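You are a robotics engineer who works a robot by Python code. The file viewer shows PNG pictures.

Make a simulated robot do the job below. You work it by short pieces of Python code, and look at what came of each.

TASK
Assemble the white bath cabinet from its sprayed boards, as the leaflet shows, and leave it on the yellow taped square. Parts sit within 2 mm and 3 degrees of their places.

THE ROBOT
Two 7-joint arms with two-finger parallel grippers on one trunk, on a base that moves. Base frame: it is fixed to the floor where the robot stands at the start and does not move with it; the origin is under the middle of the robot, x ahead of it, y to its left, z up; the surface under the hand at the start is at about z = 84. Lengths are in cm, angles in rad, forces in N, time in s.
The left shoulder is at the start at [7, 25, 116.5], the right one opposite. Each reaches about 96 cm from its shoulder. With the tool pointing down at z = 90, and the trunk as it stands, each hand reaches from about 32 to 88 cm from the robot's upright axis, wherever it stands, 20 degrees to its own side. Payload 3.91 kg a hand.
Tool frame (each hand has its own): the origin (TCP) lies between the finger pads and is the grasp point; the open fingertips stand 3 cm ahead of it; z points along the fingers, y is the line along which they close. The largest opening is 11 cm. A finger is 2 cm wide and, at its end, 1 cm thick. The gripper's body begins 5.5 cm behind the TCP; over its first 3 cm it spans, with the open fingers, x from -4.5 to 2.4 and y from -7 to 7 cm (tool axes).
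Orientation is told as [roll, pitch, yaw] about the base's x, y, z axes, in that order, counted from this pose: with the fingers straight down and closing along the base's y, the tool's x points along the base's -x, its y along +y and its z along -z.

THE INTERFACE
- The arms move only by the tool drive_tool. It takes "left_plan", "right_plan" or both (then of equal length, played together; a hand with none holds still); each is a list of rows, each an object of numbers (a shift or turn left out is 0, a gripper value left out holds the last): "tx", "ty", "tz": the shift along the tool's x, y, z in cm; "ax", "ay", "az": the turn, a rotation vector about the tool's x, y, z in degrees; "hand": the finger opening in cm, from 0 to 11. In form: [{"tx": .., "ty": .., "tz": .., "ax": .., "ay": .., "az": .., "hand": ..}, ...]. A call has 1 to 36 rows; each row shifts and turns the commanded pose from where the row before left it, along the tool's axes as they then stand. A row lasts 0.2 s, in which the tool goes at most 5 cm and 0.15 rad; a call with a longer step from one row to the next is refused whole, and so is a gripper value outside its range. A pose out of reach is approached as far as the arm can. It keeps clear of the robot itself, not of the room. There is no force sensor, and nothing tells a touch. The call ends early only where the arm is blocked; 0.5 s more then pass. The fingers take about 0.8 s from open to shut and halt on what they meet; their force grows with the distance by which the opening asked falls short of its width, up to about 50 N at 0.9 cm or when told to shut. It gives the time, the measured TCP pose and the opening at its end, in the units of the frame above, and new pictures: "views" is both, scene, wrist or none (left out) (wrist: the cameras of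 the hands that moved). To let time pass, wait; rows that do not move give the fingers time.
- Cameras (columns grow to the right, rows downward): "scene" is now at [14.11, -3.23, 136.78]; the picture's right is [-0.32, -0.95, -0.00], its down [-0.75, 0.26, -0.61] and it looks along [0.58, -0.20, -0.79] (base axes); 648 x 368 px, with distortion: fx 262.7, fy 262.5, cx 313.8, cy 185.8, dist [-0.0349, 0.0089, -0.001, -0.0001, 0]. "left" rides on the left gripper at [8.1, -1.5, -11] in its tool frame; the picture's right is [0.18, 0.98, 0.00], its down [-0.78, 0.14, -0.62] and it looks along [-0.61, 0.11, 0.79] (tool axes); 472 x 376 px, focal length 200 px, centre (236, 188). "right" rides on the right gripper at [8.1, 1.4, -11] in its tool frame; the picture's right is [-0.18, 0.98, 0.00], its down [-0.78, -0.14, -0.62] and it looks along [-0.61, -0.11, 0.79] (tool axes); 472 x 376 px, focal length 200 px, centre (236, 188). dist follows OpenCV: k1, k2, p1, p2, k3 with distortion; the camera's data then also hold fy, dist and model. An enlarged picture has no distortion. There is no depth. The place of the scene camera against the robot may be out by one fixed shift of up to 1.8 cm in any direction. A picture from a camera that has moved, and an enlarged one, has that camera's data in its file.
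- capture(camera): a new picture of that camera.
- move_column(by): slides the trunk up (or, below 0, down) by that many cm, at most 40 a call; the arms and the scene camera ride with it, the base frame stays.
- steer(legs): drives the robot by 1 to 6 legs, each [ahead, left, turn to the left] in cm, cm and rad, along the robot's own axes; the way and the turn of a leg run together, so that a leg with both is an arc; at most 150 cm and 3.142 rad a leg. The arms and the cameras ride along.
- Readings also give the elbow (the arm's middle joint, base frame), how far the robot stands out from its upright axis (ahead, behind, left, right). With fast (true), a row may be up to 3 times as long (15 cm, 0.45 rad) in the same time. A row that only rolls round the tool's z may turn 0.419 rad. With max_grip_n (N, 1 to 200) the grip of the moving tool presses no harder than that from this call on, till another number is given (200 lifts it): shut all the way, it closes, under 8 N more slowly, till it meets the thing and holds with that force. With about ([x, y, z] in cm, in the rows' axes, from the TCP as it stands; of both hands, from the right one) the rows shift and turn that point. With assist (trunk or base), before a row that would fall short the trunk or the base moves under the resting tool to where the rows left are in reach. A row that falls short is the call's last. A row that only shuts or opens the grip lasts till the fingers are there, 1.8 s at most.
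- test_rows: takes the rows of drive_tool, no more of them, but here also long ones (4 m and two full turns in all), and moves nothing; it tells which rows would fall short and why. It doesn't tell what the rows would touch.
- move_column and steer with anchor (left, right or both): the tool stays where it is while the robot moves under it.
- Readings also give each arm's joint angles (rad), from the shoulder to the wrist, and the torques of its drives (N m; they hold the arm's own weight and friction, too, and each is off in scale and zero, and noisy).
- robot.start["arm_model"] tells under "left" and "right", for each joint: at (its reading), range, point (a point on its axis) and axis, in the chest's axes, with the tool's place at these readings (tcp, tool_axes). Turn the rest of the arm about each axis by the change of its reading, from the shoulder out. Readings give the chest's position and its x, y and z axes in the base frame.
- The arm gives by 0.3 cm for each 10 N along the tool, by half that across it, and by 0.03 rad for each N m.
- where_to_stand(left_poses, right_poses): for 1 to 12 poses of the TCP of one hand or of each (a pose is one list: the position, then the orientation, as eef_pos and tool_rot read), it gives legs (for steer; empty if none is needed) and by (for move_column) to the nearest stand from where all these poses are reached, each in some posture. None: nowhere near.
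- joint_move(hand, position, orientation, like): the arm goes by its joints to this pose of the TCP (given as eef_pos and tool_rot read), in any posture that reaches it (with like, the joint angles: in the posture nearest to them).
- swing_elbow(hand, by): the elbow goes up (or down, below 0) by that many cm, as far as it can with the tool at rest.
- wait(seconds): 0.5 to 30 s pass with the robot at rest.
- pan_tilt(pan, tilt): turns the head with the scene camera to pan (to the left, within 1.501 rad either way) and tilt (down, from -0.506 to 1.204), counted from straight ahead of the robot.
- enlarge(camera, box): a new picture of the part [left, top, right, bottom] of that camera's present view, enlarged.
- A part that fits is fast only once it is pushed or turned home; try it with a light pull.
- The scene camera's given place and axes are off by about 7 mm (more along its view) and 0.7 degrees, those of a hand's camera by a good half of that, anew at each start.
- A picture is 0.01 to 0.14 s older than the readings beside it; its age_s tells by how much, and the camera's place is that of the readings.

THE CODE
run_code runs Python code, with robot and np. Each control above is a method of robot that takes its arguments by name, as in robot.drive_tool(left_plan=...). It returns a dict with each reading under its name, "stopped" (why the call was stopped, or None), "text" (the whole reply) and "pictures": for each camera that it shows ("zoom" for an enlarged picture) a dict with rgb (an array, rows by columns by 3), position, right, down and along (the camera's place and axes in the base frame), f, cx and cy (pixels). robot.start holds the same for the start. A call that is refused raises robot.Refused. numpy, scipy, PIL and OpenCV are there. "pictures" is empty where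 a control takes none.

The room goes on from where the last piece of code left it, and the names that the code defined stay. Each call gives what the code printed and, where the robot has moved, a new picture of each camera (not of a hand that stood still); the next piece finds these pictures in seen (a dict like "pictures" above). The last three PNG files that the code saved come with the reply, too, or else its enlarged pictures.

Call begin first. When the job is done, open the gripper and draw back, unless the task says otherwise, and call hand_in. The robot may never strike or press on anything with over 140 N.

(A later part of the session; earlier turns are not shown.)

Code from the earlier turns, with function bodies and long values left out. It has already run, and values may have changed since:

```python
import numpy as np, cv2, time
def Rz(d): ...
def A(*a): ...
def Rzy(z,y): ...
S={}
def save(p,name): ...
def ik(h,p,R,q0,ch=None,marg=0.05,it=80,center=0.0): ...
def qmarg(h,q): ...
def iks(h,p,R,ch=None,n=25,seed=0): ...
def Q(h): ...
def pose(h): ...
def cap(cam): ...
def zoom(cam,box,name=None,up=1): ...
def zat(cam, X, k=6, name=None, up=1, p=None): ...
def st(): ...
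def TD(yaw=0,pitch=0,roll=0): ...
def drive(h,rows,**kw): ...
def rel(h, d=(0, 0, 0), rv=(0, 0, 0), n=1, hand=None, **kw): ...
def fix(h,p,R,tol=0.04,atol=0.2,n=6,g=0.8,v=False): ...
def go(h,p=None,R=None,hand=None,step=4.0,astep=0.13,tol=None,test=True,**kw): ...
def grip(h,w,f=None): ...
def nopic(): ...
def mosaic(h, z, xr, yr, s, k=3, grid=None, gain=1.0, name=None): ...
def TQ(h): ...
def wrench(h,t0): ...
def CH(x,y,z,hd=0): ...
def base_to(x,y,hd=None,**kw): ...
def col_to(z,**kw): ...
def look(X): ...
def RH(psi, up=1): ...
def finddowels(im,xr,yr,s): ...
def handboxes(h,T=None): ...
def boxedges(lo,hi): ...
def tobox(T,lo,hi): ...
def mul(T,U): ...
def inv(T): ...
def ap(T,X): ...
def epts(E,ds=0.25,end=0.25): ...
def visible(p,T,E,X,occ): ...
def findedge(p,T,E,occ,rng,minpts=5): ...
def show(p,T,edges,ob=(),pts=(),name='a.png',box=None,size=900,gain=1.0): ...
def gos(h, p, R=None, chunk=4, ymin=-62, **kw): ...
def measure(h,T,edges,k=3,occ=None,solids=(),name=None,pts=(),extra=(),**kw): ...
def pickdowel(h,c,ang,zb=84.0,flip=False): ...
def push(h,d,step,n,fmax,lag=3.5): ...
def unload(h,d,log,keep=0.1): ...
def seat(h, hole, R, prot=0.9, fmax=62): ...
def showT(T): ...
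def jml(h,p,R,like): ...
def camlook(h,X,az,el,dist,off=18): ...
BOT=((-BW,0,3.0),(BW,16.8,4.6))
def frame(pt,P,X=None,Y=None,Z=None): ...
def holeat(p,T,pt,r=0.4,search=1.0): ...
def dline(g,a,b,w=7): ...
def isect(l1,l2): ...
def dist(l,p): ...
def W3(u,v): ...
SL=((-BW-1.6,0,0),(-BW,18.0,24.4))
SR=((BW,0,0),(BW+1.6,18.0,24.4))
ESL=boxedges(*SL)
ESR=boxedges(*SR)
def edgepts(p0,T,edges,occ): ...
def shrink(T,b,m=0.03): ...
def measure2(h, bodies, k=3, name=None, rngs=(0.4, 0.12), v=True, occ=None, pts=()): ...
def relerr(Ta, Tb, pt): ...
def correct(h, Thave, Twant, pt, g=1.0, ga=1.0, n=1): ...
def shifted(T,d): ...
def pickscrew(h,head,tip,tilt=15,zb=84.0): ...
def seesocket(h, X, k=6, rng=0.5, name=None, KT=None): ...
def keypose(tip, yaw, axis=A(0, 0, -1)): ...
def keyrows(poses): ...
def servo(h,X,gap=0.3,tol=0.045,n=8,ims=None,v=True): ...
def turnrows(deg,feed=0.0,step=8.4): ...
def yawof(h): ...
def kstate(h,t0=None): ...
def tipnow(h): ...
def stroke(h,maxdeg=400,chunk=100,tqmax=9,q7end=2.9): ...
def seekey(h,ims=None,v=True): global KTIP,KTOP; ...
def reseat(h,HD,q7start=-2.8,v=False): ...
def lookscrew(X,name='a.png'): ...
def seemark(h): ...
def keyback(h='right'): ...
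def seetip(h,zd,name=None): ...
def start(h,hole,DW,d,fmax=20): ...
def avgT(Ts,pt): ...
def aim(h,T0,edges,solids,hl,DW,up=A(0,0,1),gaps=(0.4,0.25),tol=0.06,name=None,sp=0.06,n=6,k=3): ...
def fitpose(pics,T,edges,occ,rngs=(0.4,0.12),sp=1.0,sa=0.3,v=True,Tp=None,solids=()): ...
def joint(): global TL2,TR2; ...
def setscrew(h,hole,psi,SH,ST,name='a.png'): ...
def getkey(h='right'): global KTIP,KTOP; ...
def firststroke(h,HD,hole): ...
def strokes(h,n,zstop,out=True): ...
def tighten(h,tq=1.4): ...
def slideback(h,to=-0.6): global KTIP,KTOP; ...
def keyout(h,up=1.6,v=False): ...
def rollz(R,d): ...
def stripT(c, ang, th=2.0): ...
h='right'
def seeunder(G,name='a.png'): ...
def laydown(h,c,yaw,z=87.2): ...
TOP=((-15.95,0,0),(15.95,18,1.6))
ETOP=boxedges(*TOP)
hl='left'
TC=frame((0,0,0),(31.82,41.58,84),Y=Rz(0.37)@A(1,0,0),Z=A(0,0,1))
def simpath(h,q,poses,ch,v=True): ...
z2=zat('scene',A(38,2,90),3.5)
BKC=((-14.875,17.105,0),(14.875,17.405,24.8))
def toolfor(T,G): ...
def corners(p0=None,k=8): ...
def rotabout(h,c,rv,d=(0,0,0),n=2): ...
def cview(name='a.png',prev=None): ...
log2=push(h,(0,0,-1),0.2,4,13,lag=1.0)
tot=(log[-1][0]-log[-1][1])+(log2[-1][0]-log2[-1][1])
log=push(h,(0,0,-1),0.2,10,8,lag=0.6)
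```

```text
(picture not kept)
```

```python
nopic()
im=mosaic(hl,84.4,(72,90),(14,50),25,grid=5,name='a.png'); print(finddowels(im,(72,90),(14,50),25))
q,e=ik(hl,A(80.4,20.2,87),TD(-3),Q(hl)); print(q.round(2),e)
DWR=pickdowel(h,(55.3,-48.97),-25.1); st()
```

```text
[(array([79.78, 21.07]), -6.0, 3.28, 2.71)]
[ 1.33  0.21 -2.14  0.5   2.02 -1.08  0.39] 0.005149087671702102
dowel [ 55.2  -48.73] -25.2 3.21
grip 0.62 z 87.1
tip x 2.90 y 0.00 skew -1.2 width 0.82
left [ 65.27  20.93 123.48] rpy [  0.1  -0.1 -11.9] open 2.43 q [ 2.14  0.66 -2.15  1.62  2.   -1.36  0.78] elb [ 43.  51. 150.]
right [ 56.73 -49.43  92.86] rpy [  0.1   0.2 -25.2] open 0.62 q [ 1.24  0.84 -1.57  1.08  1.5  -1.25  0.48] elb [ 21. -49. 124.]
base [ -0.9  10.7 -11.7] chestz 132.9 t 2050.0
at 2050 s; pictures: scene, right, n.png, a.png
```

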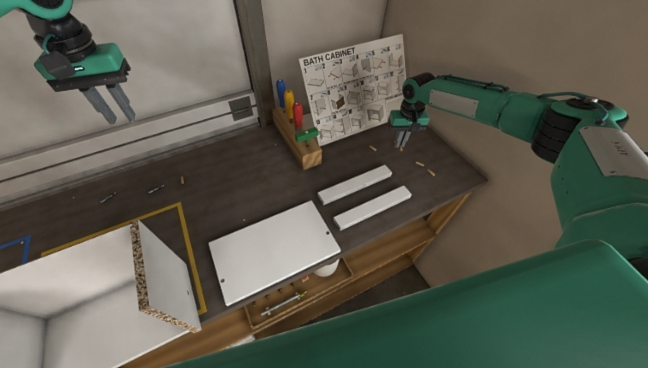

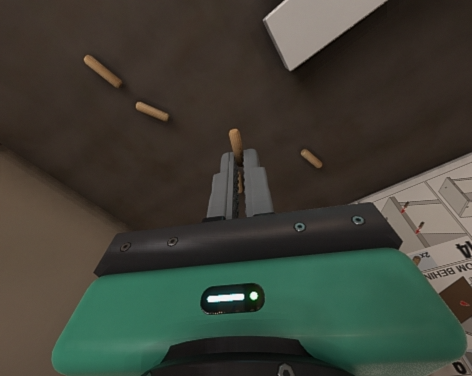

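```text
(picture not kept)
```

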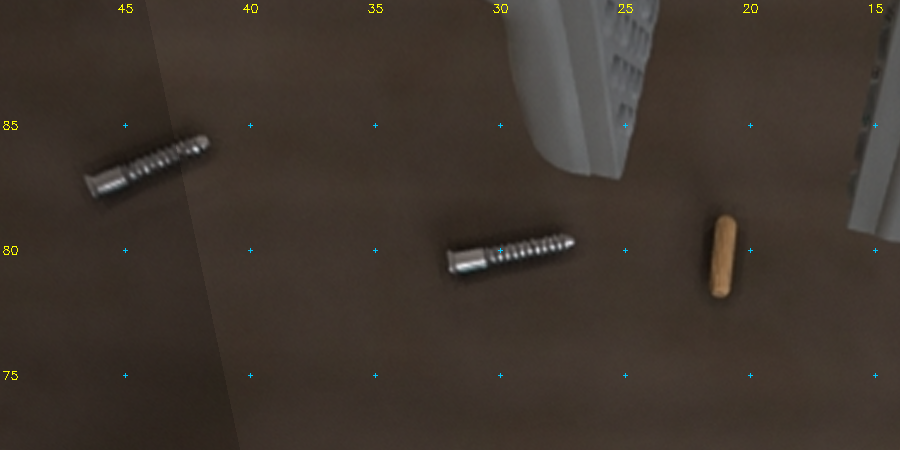

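```python
nopic()
gos(h,A(48,-32,116),TD(0)); col_to(129)
gos(hl,A(79,21,102),TD(-6)); st()
DWL=pickdowel(hl,(79.78,21.07),-6); st(); z=zoom(hl,[190,90,290,170],'a.png')
```

```text
left [ 78.71  20.87 102.26] rpy [-0.2  0.1 -6.4] open 2.43 q [ 1.71  0.45 -2.14  1.03  1.96 -1.21  0.57] elb [ 50.  42. 134.]
right [ 47.73 -32.06 112.31] rpy [0.  0.1 0.1] open 0.62 q [ 1.56  1.02 -1.5   1.86  1.58 -1.63  0.63] elb [ 17. -52. 130.]
base [ -0.9  10.7 -11.7] chestz 129.63 t 2056.6
dowel [79.95 21.  ] -5.7 3.2
grip 0.61 z 86.94
tip x 3.04 y 0.05 skew 0.7 width 0.81
left [81.26 20.99 93.  ] rpy [-0.2 -0.1 -5.7] open 0.61 q [ 1.54  0.35 -2.14  0.77  1.99 -1.14  0.45] elb [ 51.  38. 127.]
right [ 47.81 -32.1  112.13] rpy [-0.   0.2  0.1] open 0.62 q [ 1.57  1.02 -1.5   1.86  1.58 -1.64  0.63] elb [ 16. -52. 129.]
base [ -0.9  10.7 -11.7] chestz 129.11 t 2062.1
at 2062 s; pictures: scene, right, left, n.png, a.png
```

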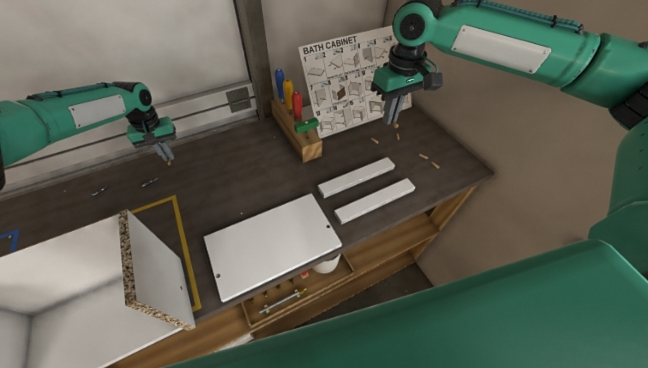

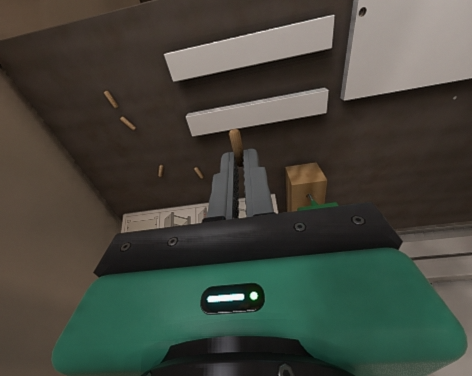

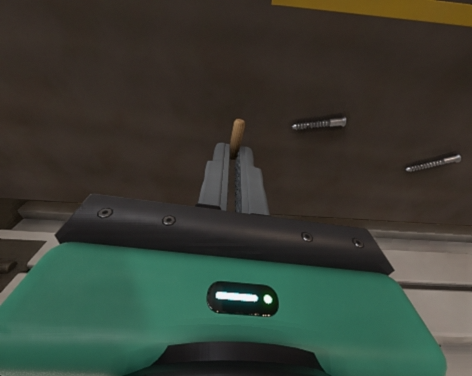

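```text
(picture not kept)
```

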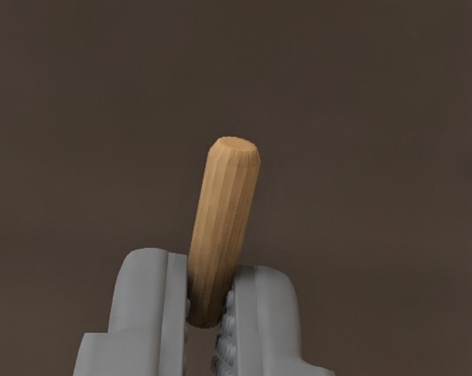

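```python
nopic()
gos(hl,A(62,28,122),TD(-10)); col_to(142); base_to(-10,41.5,0); look(A(45,41.5,105)); st()
HR=A(15.15,13,24.4); HL=A(-15.15,13,24.4)
for hh,hole,psi,like in(('right',HR,75,[1.2,0.9,-1.2,1.5,2.0,-1.2,-1.5]),('left',HL,-75,[1.2,0.9,-1.2,1.5,2.0,-1.2,-1.5])):
    R=RH(psi,-1); P=ap(TC,hole)+A(0,0,0.5)-R@DWR; print(P)
    print(hh,[(q.round(2).tolist(),round(qmarg(hh,q),2)) for q in iks(hh,P,R,n=20)[:4]])
    simpath(hh,Q(hh),[pose(hh),(P+A(0,0,8)-R[:,2]*6,TD(psi,-45)),(P+A(0,0,4)-R[:,2]*3,R),(P,R)],None)
```

```text
left [ 48.11  71.26 134.88] rpy [ 0.1 -0.3  1.7] open 0.61 q [ 2.21  0.87 -2.12  1.76  1.95 -1.46  0.8 ] elb [ 20.  95. 157.]
right [ 46.41   9.38 125.21] rpy [ 0.   0.2 11.8] open 0.62 q [ 1.57  1.01 -1.5   1.86  1.59 -1.64  0.63] elb [ 20. -17. 142.]
base [-10.   41.2  -0.1] chestz 141.74 t 2072.2
[ 44.23112998  23.94591858 111.8       ]
right [([0.11, 0.4, -0.1, 1.74, 1.9, -1.16, -1.33], 0.78), ([0.91, 1.03, -1.51, 1.74, 0.2, 0.66, 0.81], 0.78), ([0.58, 0.97, -1.06, 1.74, -0.22, 0.66, 1.14], 0.78), ([0.12, 0.45, -0.14, 1.74, -1.2, 1.12, 1.79], 0.78)]
[ 42.7  18.2 119.8] [ 0.94  1.16 -1.06  2.02  1.78 -0.94 -0.66] marg 0.46 err 0.00
[ 43.5  21.  115.8] [ 0.11  0.51 -0.08  1.81  1.98 -1.14 -1.26] marg 0.51 err 0.00
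[ 44.2  23.9 111.8] [ 0.11  0.38 -0.08  1.74  1.88 -1.19 -1.32] marg 0.74 err 0.00
[ 44.03218982  59.38110402 111.8       ]
left [([0.11, 0.48, -0.15, 1.74, -1.17, 1.1, 1.78], 0.77), ([0.57, 0.99, -1.06, 1.74, -0.21, 0.67, 1.13], 0.77), ([1.04, 1.04, -1.68, 1.74, 0.33, 0.69, 0.71], 0.77), ([0.1, 0.41, -0.08, 1.74, 1.9, -1.17, -1.33], 0.77)]
[ 42.5  65.2 119.8] [ 0.95  1.19 -1.07  2.03  1.8  -0.94 -0.68] marg 0.46 err 0.00
[ 43.3  62.3 115.8] [ 0.1   0.52 -0.06  1.81  1.98 -1.15 -1.26] marg 0.50 err 0.00
[ 44.   59.4 111.8] [ 0.1   0.39 -0.06  1.74  1.88 -1.19 -1.32] marg 0.73 err 0.00
at 2072 s; pictures: scene, right, left, n.png
```

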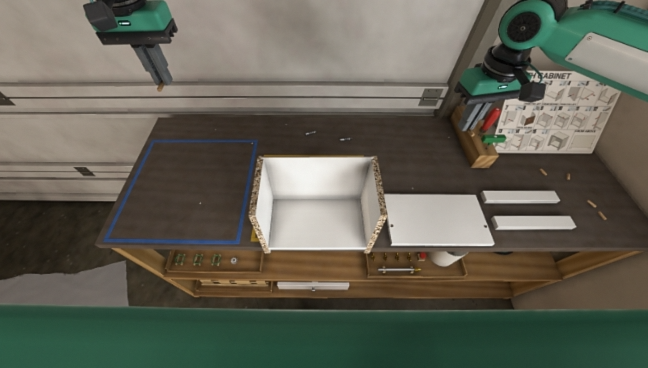

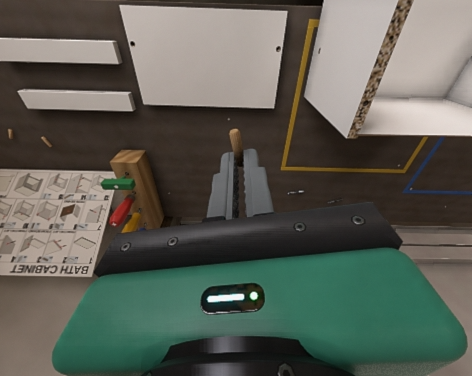

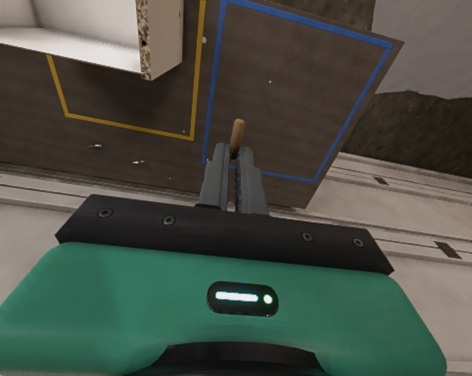

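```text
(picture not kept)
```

```python
nopic()
def sideE(sx):
    E=ESR if sx>0 else ESL; o='+X' if sx>0 else '-X'
    return [e for e in E if e[4] in('-X+Z','+X+Z','-Y+Z',o+'-Y',o+'+Y',o+'-Z')]+[(A(sx*15.15,13,24.4),0.4,'h'),(A(sx*15.15,6,24.4),0.25,'h')]
SOLC=[SL,SR,BOT,BKC]
TS={}
for hh,sx,psi in(('right',1,75),('left',-1,-75)):
    hole=ap(TC,(sx*15.15,13,24.4)); Ts=[]
    for az,el,dist in((psi*0.6,55,24),(psi,35,24)):
        P,R=camlook(hh,hole+A(-2,0,0),az,el,dist,off=22); gos(hh,P,R)
        (T,),p=measure2(hh,[(TC,sideE(sx),SOLC,0.2,0.3)],rngs=(0.3,0.1),name='a.png' if hh=='right' else 'b.png'); Ts.append(T); print(hh,ap(T,(sx*15.15,13,24.4)).round(2))
    TS[hh]=avgT(Ts,(sx*15.15,13,24.4))
st()
```

```text
fit shift [ 0.17 -0.34 -0.01] turn [-0.19 -0.07 -0.08] -Y+Z:6/0.005 -X+Z:55/0.011 +X-Z:59/0.002 +X+Z:60/0.013 +X-Y:26/0.004 +X+Y:91/0.003
right [ 45.08  26.2  108.39]
fit shift [ 0.24 -0.28 -0.  ] turn [-0.12 -0.13  0.01] -Y+Z:6/0.009 -X+Z:64/0.014 +X-Z:9/0.002 +X+Z:72/0.011 +X-Y:44/0.007 +X+Y:97/0.005
right [ 45.15  26.25 108.4 ]
fit shift [ 0.05 -0.21 -0.07] turn [0.04 0.13 0.13] -Y+Z:6/0.001 -X-Z:61/0.001 -X+Z:50/0.010 +X+Z:46/0.009 -X-Y:35/0.002 -X+Y:80/0.003
left [ 44.79  56.6  108.33]
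fit shift [ 0.08 -0.23 -0.02] turn [ 0.06 -0.03  0.1 ] -Y+Z:6/0.003 -X-Z:12/0.001 -X+Z:60/0.011 +X+Z:53/0.013 -X-Y:48/0.001 -X+Y:97/0.005 h:4/0.365 h:4/0.231
left [ 44.8   56.58 108.38]
left [ 41.7   63.73 116.97] rpy [  0.  -33.5 -75. ] open 0.61 q [ 1.78  1.1  -2.07  2.06  1.8  -0.72 -0.53] elb [ 17. 101. 145.]
right [ 42.41  20.16 117.48] rpy [ -0. -33.  75.] open 0.62 q [ 1.29  1.1  -1.46  2.05  1.63 -0.97 -0.45] elb [ 16. -19. 136.]
base [-10.   41.2  -0.1] chestz 141.82 t 2082.8
at 2083 s; pictures: scene, right, left, n.png, a.png, b.png
```

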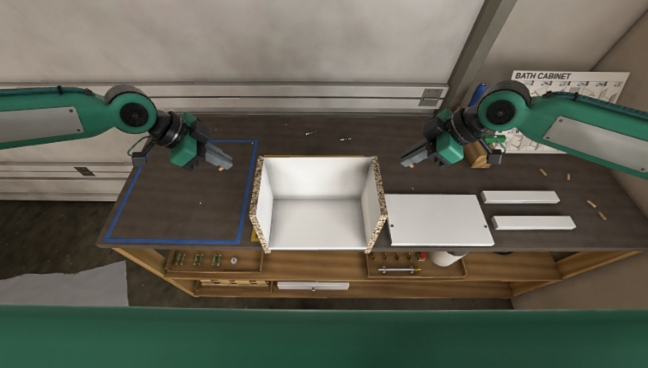

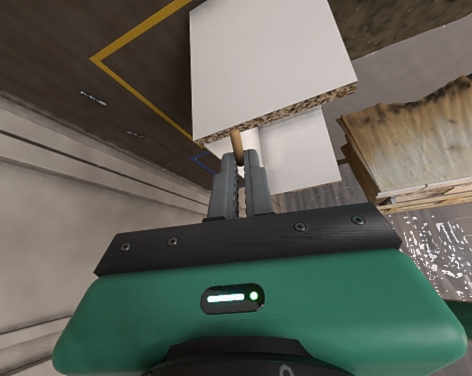

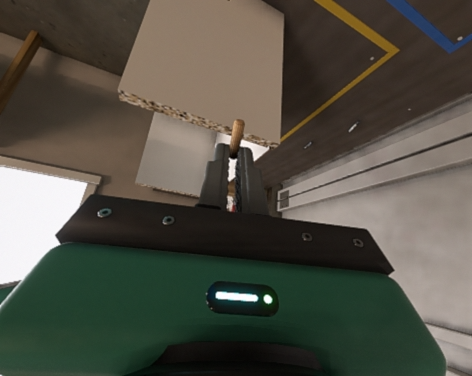

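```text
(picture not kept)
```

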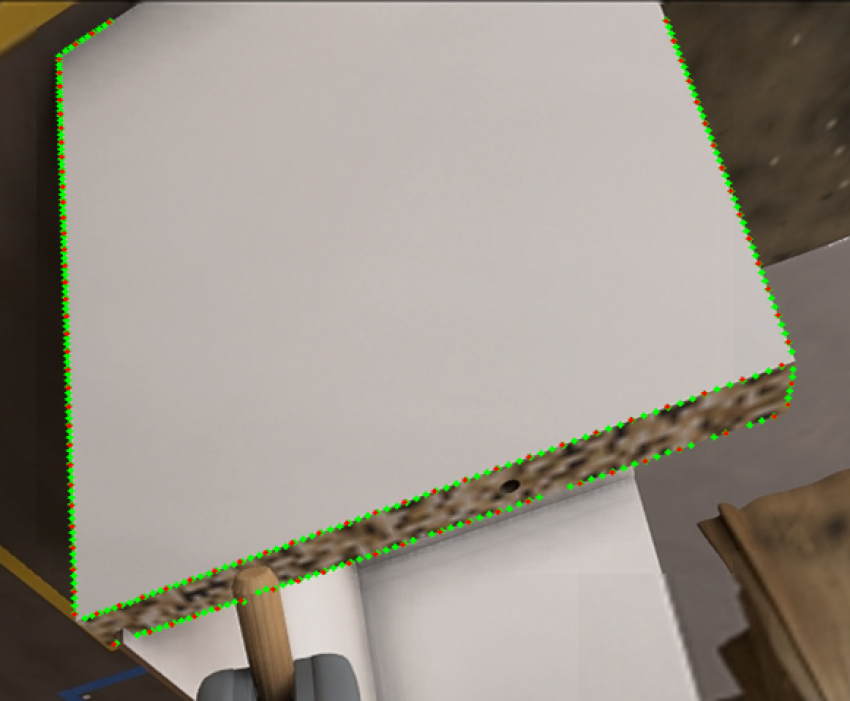

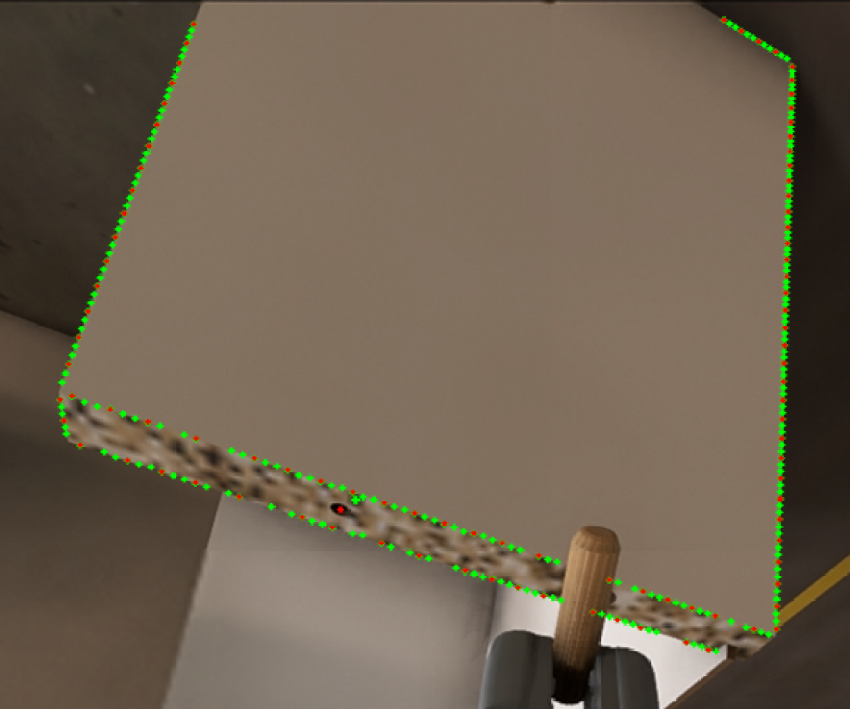

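```python
nopic()
def sideE(sx):
    E=ESR if sx>0 else ESL; o='+X' if sx>0 else '-X'
    return [e for e in E if e[4] in(o+'+Z',o+'-Y',o+'+Y',o+'-Z')]
hh='right'; sx=1; R=RH(75,-1); hl_=A(sx*15.15,13,24.4); hole=ap(TS[hh],hl_)
gos(hh,hole+A(0,0,4)-R[:,2]*6-R@DWR,R); DWR=seetip(hh,DWR[2],'b.png')
go(hh,hole+A(0,0,3)-R@DWR,R,step=2); go(hh,hole+A(0,0,0.9)-R@DWR,R,step=1,tol=0.1)
T=aim(hh,TS[hh],sideE(sx),SOLC,hl_,DWR,name='a.png'); print(ap(T,hl_)); st()
z=zat('left',hole,8,'c.png')
```

```text
tip x 2.88 y 0.06 skew 0.4 width 0.79
fit shift [-0.05  0.06 -0.04] turn [0.03 0.15 0.04] +X+Z:68/0.002 +X+Y:25/0.003
aim [-0.07  0.2  -0.49] aim [ 0.06  0.05 -0.13] aim [ 0.04  0.04 -0.04] [ 45.07156922  26.35158476 108.31945158]
left [ 41.73  63.61 117.04] rpy [ -0.  -33.3 -74.9] open 0.61 q [ 1.78  1.1  -2.07  2.06  1.8  -0.72 -0.53] elb [ 17. 101. 145.]
right [ 44.45  23.88 111.53] rpy [ -3.6 -90.   78.4] open 0.62 q [ 0.3   0.81 -0.62  1.74  2.45 -0.77 -1.65] elb [  7. -12. 115.]
base [-10.   41.2  -0.1] chestz 141.77 t 2091.6
at 2092 s; pictures: scene, right, b.png, a.png, c.png
```

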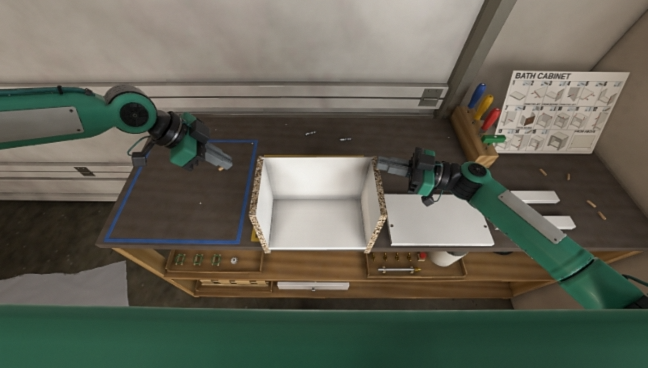

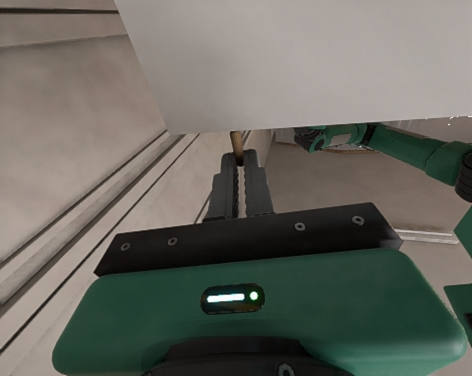

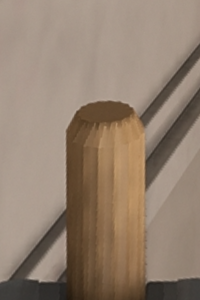

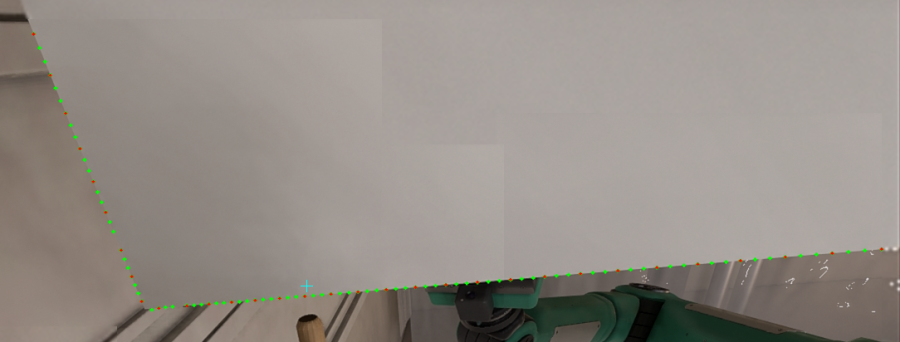

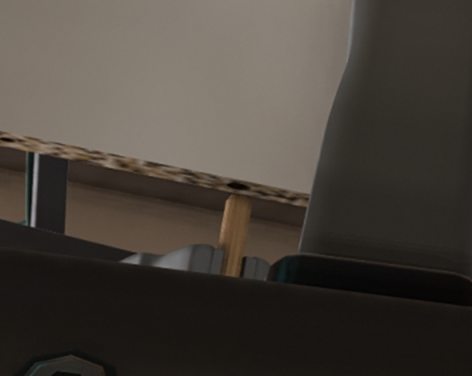

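```python
nopic()
rel(hh,(0,-0.05,0))
dep=start(hh,ap(T,hl_),DWR,(0,0,-1),fmax=16)
z=zat('left',hole,8); z2=zat('scene',hole,12); save(np.hstack([z['rgb'][:368],z2['rgb']]),'a.png')
```

```text
push 0.14/1 0.40/1 0.54/4 0.73/6 0.79/10 0.92/14 1.07/18
depth 0.77
Traceback (most recent call last):
  File "code182", line 4, in <module>
    z=zat('left',hole,8); z2=zat('scene',hole,12); save(np.hstack([z['rgb'][:368],z2['rgb']]),'a.png')
                                                        ~~~~~~~~~^^^^^^^^^^^^^^^^^^^^^^^^^^^^
ValueError: all the input array dimensions except for the concatenation axis must match exactly, but along dimension 0, the array at index 0 has size 368 and the array at index 1 has size 372
at 2096 s; pictures: scene, right, n.png
```

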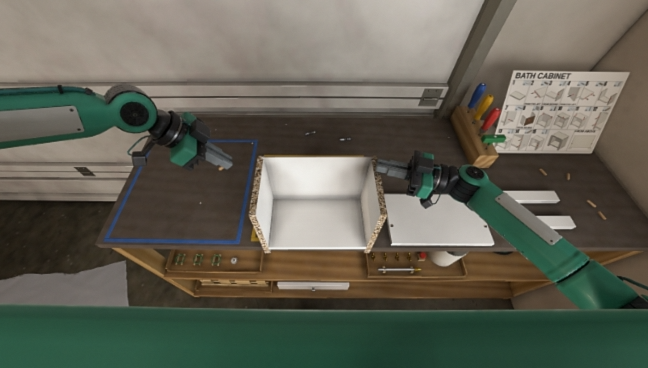

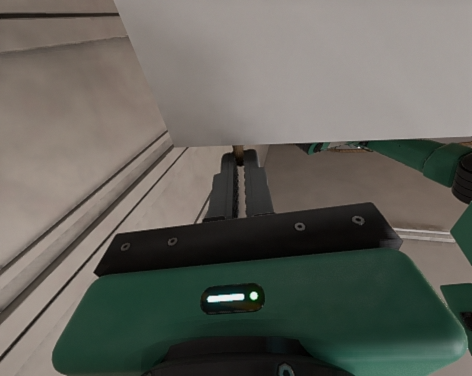

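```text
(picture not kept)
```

```python
nopic()
def two(a,b,name='a.png'):
    n=min(a.shape[0],b.shape[0]); save(np.hstack([a[:n],b[:n]]),name)
z=zat('left',hole,8)
out=seat(hh,ap(T,hl_),R)
z2=zat('left',hole,8); two(z['rgb'],z2['rgb'])
```

```text
push 0.05/6 0.06/17 0.17/21 0.31/25 0.38/29 0.52/33 0.70/37 0.88/43 0.99/47 1.17/51 1.47/56 1.50/64
stands out 0.78
at 2109 s; pictures: scene, right, n.png, a.png
```

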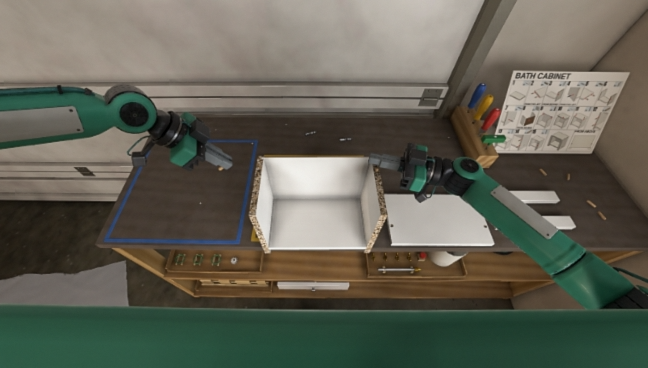

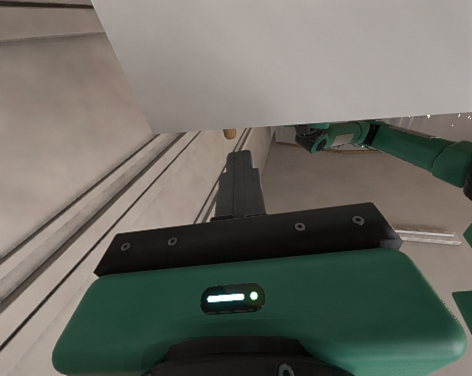

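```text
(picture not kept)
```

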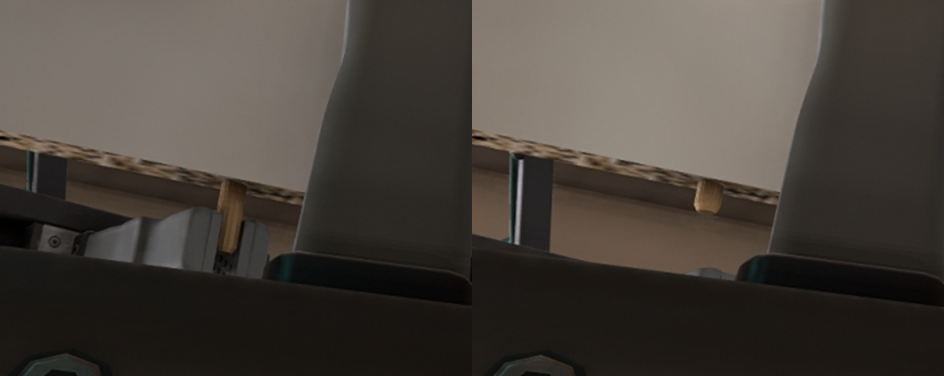

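```python
nopic()
rel('right',(0,-3,4),n=2); gos('right',A(40,22,120),TD(75,-50),hand=11)
hh='left'; sx=-1; R=RH(-75,-1); hl_=A(sx*15.15,13,24.4)
(T,),p=measure2(hh,[(TS[hh],sideE(sx),SOLC,0.1,0.2)],rngs=(0.3,0.1)); print(ap(T,hl_),ap(TS[hh],hl_)); TS[hh]=avgT([T,TS[hh]],hl_); hole=ap(TS[hh],hl_)
gos(hh,hole+A(0,0,4)-R[:,2]*6-R@DWL,R); DWL=seetip(hh,DWL[2],'b.png')
go(hh,hole+A(0,0,3)-R@DWL,R,step=2); go(hh,hole+A(0,0,0.9)-R@DWL,R,step=1,tol=0.1)
T=aim(hh,TS[hh],sideE(sx),SOLC,hl_,DWL); print(ap(T,hl_)); st()
z=zat('right',hole,10,'c.png')
```

```text
fit shift [ 0.05  0.05 -0.  ] turn [ 0.05 -0.1   0.16] -X-Z:12/0.001 -X+Z:57/0.006 -X-Y:48/0.001 -X+Y:97/0.003
[ 44.83193526  56.63702975 108.35265669] [ 44.79384742  56.59126607 108.35156051]
tip x 3.02 y 0.13 skew 3.0 width 0.64
fit shift [-0.07 -0.02  0.07] turn [ 0.03 -0.1  -0.01] -X+Z:64/0.004 -X+Y:24/0.002
aim [-0.01 -0.01 -0.56] aim [-0.03  0.04 -0.21] aim [-0.1   0.11 -0.03] aim [ 0.01 -0.09 -0.03] aim [ 0.01 -0.03 -0.01] [ 44.74793159  56.59953483 108.51655364]
left [ 43.99  59.16 111.78] rpy [  50.5  -89.8 -125.6] open 0.61 q [ 0.29  0.84 -0.62  1.75  2.49 -0.77 -1.68] elb [  7.  95. 116.]
right [ 40.08  21.94 119.86] rpy [ -0.3 -50.6  75.2] open 11.0 q [ 0.9   1.16 -1.07  2.13  1.74 -0.81 -0.6 ] elb [ 11. -20. 132.]
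base [-10.   41.2  -0.1] chestz 141.71 t 2120.0
at 2120 s; pictures: scene, right, left, n.png, b.png, c.png
```

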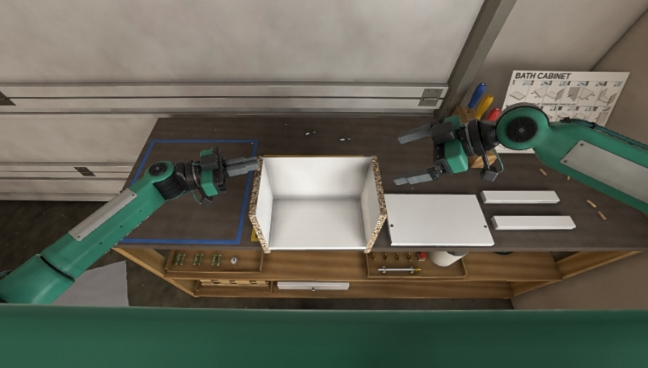

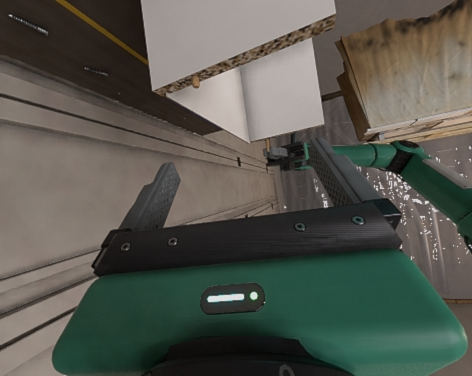

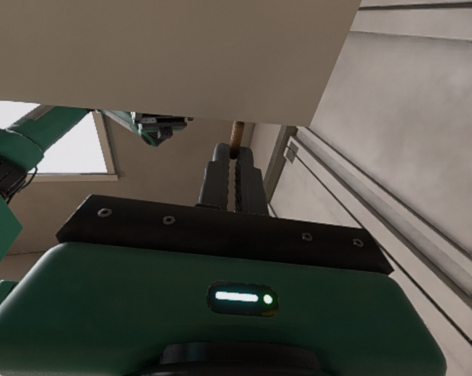

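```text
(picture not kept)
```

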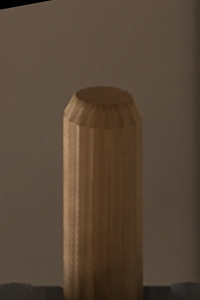

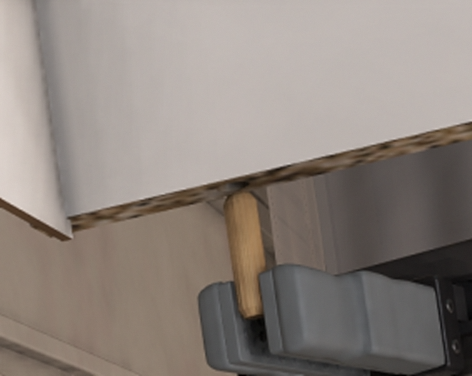

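```python
nopic()
DWL[1]=0.04
T=aim(hh,TS[hh],sideE(sx),SOLC,hl_,DWL,gaps=(0.25,)); print(ap(T,hl_))
z=zat('right',hole,10)
dep=start(hh,ap(T,hl_),DWL,(0,0,-1),fmax=16)
z2=zat('right',hole,10); two(z['rgb'],z2['rgb'])
```

```text
fit shift [-0.06 -0.01  0.16] turn [ 0.03 -0.08 -0.01] -X+Z:69/0.004 -X+Y:26/0.001
aim [ 0.1  -0.01 -0.01] aim [0.04 0.07 0.05] aim [-0.08 -0.03 -0.06] aim [ 0.02 -0.02  0.06] [ 44.81264009  56.62918968 108.4314797 ]
push 0.09/2 0.28/0 0.52/5 0.64/7 0.88/10 1.09/11 1.29/13 1.37/14 1.57/17
depth 1.26
at 2127 s; pictures: scene, left, n.png, a.png
```

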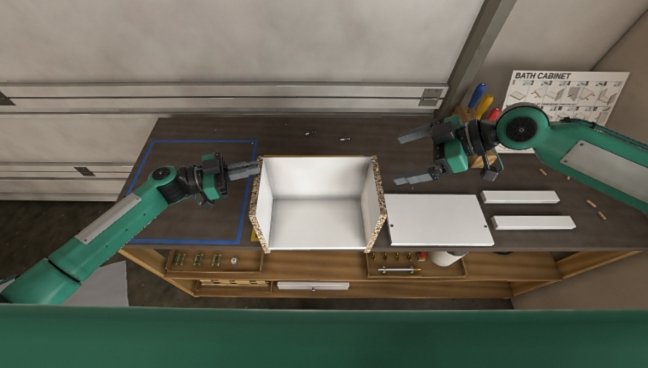

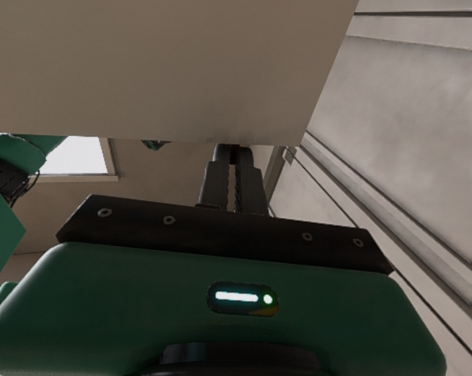

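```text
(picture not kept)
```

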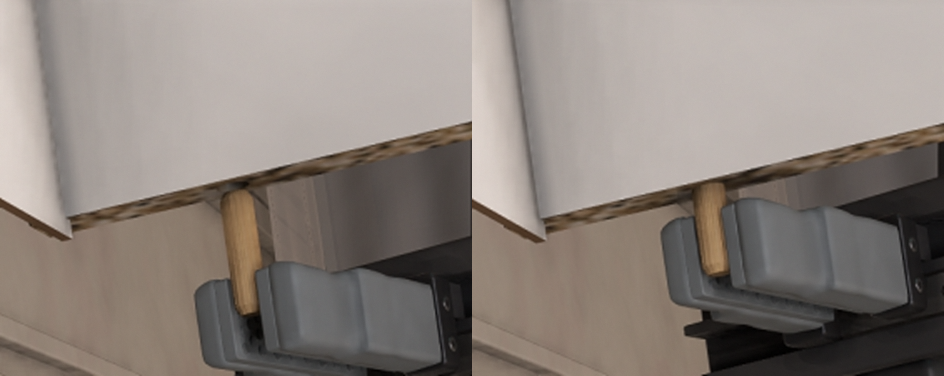

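```python
nopic()
out=seat(hh,ap(T,hl_),R)
z=zat('right',hole,10); z2=zat('right',ap(TS['right'],(15.15,13,24.9)),5); two(z['rgb'],z2['rgb'])
rel(hh,(0,4,4),n=2)
```

```text
push 0.11/1 0.11/7 0.12/16 0.42/19 0.40/22 0.75/25 0.81/30 0.93/33 1.02/34 1.14/40 1.31/42 1.56/48 1.56/53 1.42/61 1.42/66
stands out 0.85
at 2142 s; pictures: scene, left, n.png, a.png
```

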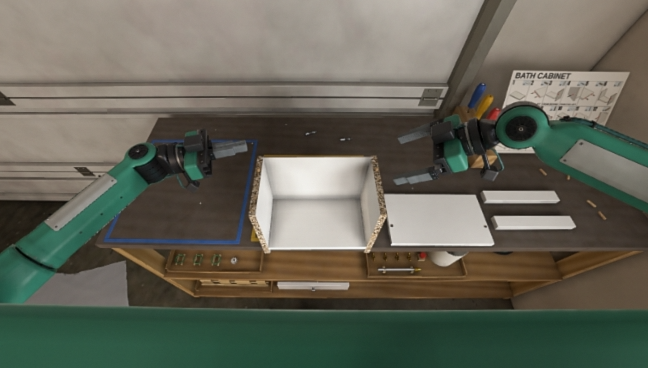

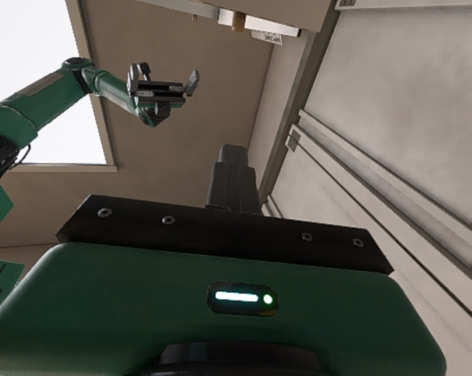

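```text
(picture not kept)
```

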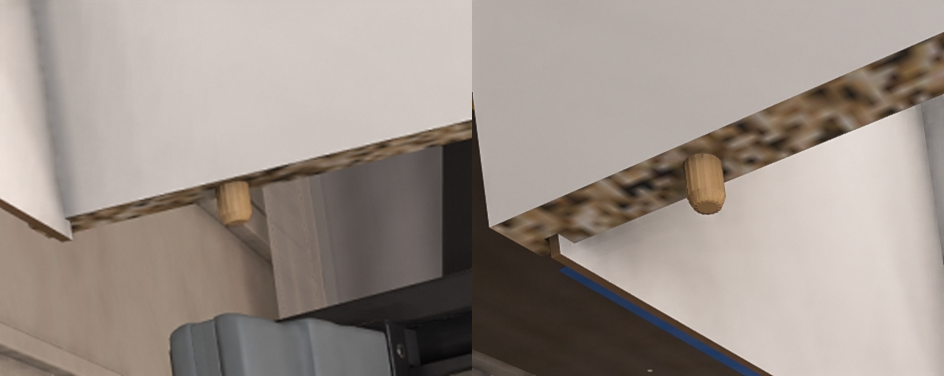

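```python
nopic()
gos(hl,A(48,76,126),TD(-60,-40)); gos(hl,A(50,86,138),TD(0),hand=11)
gos(h,A(46,6,118),TD(20),hand=10); gos(h,A(42,2.2,112),TD(0,5))
TT=frame((0,0,0),(34.3,2.2,84),Y=A(1,0,0),Z=A(0,0,1))
TT,p,ob=measure(h,TT,ETOP,solids=[TOP],sp=0.3,sa=0.6,name='a.png'); showT(TT)
xf=ap(TT,(0,18,0))[0]; yc=TT[0][1]
gos(h,A(xf+2.2,yc,92),TD(0)); go(h,A(xf+2.0,yc,87.6),TD(0),step=1.5,tol=0.15)
go(h,A(46.0+1.05,yc,87.6),TD(0),step=1); rel(h,(0.8,0,0)); rel(h,(0,0,6),n=2)
gos(h,A(36,2.2,112),TD(0,5)); TT=(A(28,yc,84),TT[1])
TT,p,ob=measure(h,TT,ETOP,solids=[TOP],sp=0.3,sa=0.8,name='a.png'); showT(TT); st()
```

```text
fit shift [ 0.19 -0.07  0.12] turn [-0.21 -0.05 -0.38] +Y+Z:97/0.001 -X+Z:68/0.002 +X+Z:60/0.001
o [34.49  2.21 84.11] X [-0.007 -1.     0.004] Y [ 1.    -0.007  0.001] Z [-0.001  0.004  1.   ]
fit shift [0.05 0.15 0.05] turn [0.08 0.28 0.13] -Y+Z:127/0.006 +Y+Z:97/0.007 -X+Z:72/0.007 +X+Z:63/0.006
o [28.04  2.34 84.09] X [-0.004 -1.     0.002] Y [ 1.    -0.004 -0.004] Z [0.004 0.002 1.   ]
left [ 50.03  86.12 138.03] rpy [-0.1 -0.1 -0. ] open 11.01 q [ 1.52  1.05 -1.1   1.54  1.52 -1.99  0.48] elb [ 19. 100. 142.]
right [ 35.96   2.06 112.11] rpy [-0.3  5.   0.2] open 10.02 q [ 1.    1.27 -1.22  2.03  1.39 -1.53  0.74] elb [  9. -21. 136.]
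base [-10.   41.2  -0.1] chestz 142.38 t 2163.4
at 2163 s; pictures: scene, right, left, n.png, a.png
```

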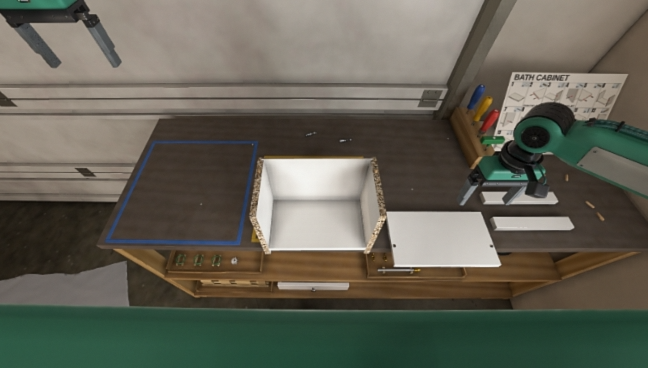

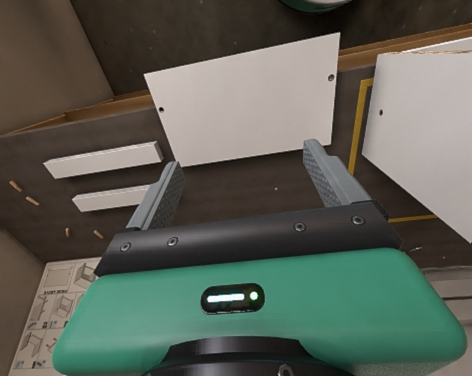

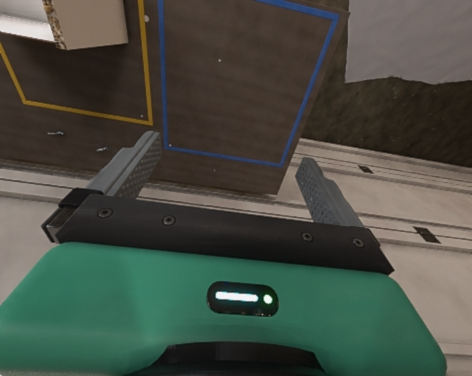

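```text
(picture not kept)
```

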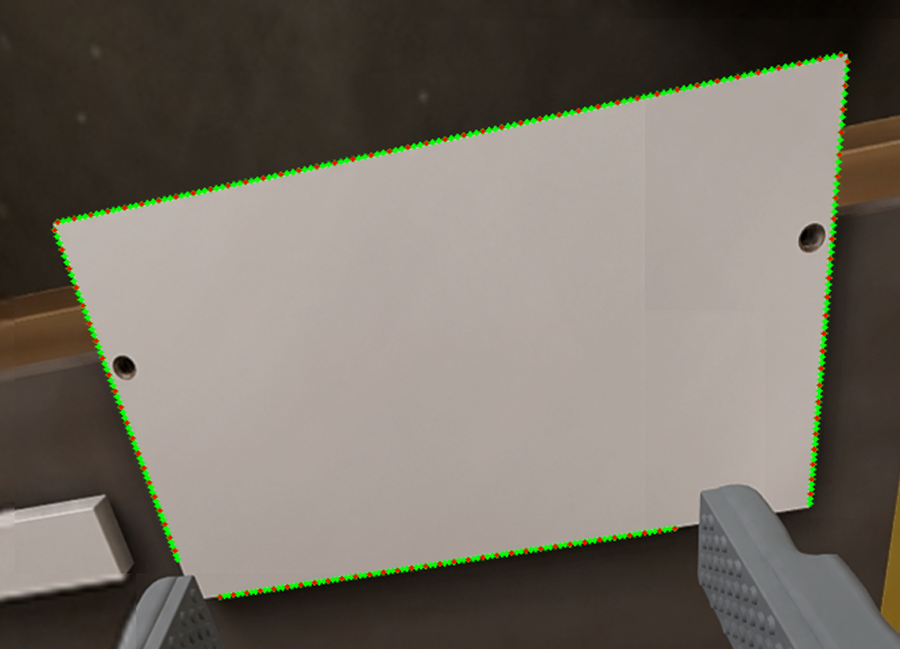

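```python
nopic()
RGT=Rz(-0.25)@Rzy((1,0,0),(0,0,-1))
gos(h,A(48,8,122),TD(45),hand=4)
base_to(-25,30,0); col_to(128); look(A(35,8,86))
gos(h,A(28,2,112),TD(80)); st()
jml(h,A(21,2.3,99),RGT,[-0.5,0.1,0,2.2,0,-0.35,-1.48]); col_to(115); st()
go(h,A(22.5,2.3,84.8),RGT,hand=4,tol=0.15); z=zoom(h,[150,60,330,210],'a.png',up=1.5)
```

```text
left [ 34.81  75.07 123.61] rpy [-0.1 -0.2 -0. ] open 11.01 q [ 1.52  1.05 -1.1   1.54  1.53 -1.99  0.48] elb [  3.  89. 128.]
right [ 27.89   1.89 112.15] rpy [-0.1 -0.2 80.1] open 4.05 q [ 1.31  0.97 -1.15  1.98  1.51 -1.81 -0.42] elb [  6. -27. 123.]
base [-24.8  30.    0.1] chestz 127.86 t 2173.8
left [ 34.75  75.27 110.73] rpy [-0.1 -0.2 -0. ] open 11.01 q [ 1.52  1.05 -1.1   1.54  1.52 -1.99  0.48] elb [  3.  89. 115.]
right [21.03  2.27 85.97] rpy [-90.    0.2  89.9] open 4.05 q [ 0.09  1.08 -0.99  2.3  -1.06 -1.13  0.22] elb [-15. -30.  95.]
base [-24.8  30.    0.1] chestz 115.08 t 2179.7
at 2180 s; pictures: scene, right, left, n.png, a.png
```

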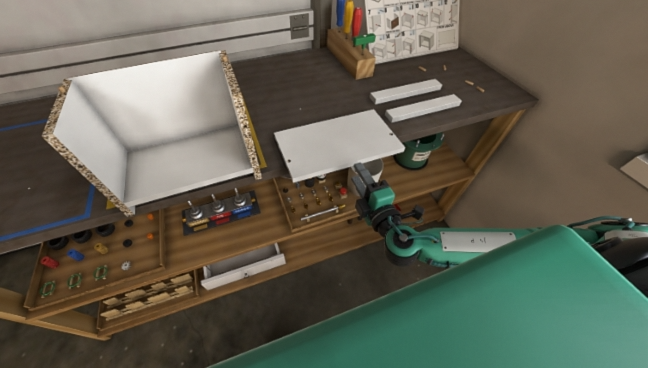

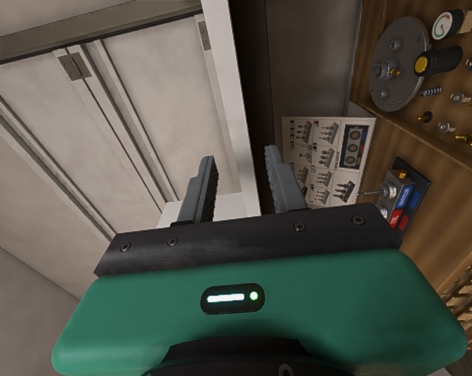

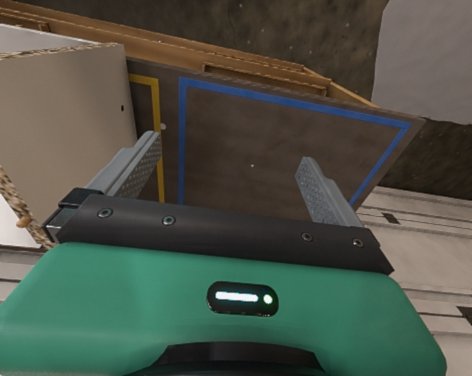

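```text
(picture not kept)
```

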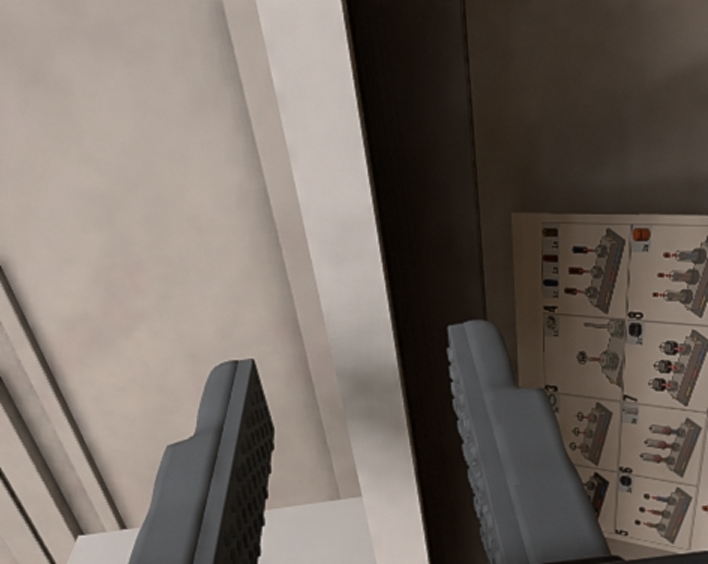

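```python
nopic()
go(h,A(28.5,2.33,84.8),RGT,step=1.5); fix(h,A(30.05,2.33,84.8),RGT,tol=0.06,atol=0.25); t0=TQ(h)
drive(h,[dict(hand=2.2),dict()]); drive(h,[dict(hand=0),dict(),dict()],max_grip_n=200); print(S['right_opening'],wrench(h,t0).round(1))
TT=(A(TT[0][0],TT[0][1],84),Rz(-0.25)@TC[1]@Rz(-0.37)); GT=mul(inv(cap(h)['tool']),TT); showT(GT)
z1=zat('scene',A(38,2,86),3.5)
rel(h,(0,0,1.5),n=5); print(S['right_opening'],wrench(h,t0).round(1))
col_to(121); z2=zat('scene',A(38,2,90),3.5); save(np.vstack([z1['rgb'],z2['rgb']]),'a.png'); st()
```

```text
fix: far off [-1.52  0.01  0.03]
1.56 [1.4 2.2 1.3]
o [ 0.07  0.8  -0.3 ] X [ 1.    -0.009  0.011] Y [-0.011 -0.     1.   ] Z [-0.009 -1.    -0.   ]
1.56 [-1.   0.8  9.4]
left [ 34.8   74.98 116.5 ] rpy [ 0.1 -0.2 -0. ] open 11.01 q [ 1.52  1.05 -1.1   1.54  1.52 -1.99  0.48] elb [  4.  89. 121.]
right [28.55  2.38 91.98] rpy [-90.1  -0.3  89.4] open 1.56 q [ 0.25  1.   -0.96  2.16 -0.92 -1.03  0.17] elb [-11. -28.  99.]
base [-24.8  30.    0.1] chestz 120.73 t 2186.9
at 2187 s; pictures: scene, right, left, n.png, a.png
```

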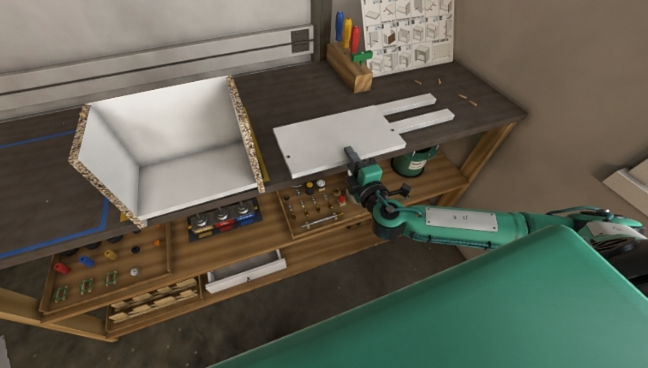

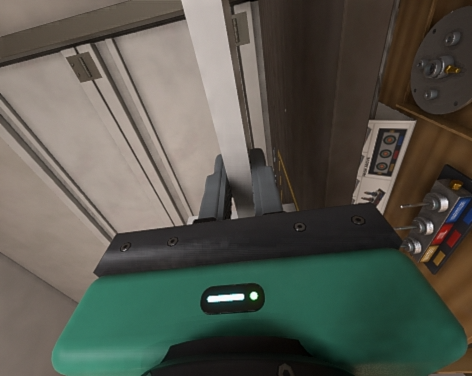

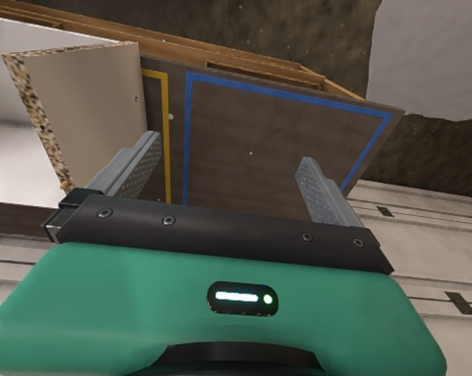

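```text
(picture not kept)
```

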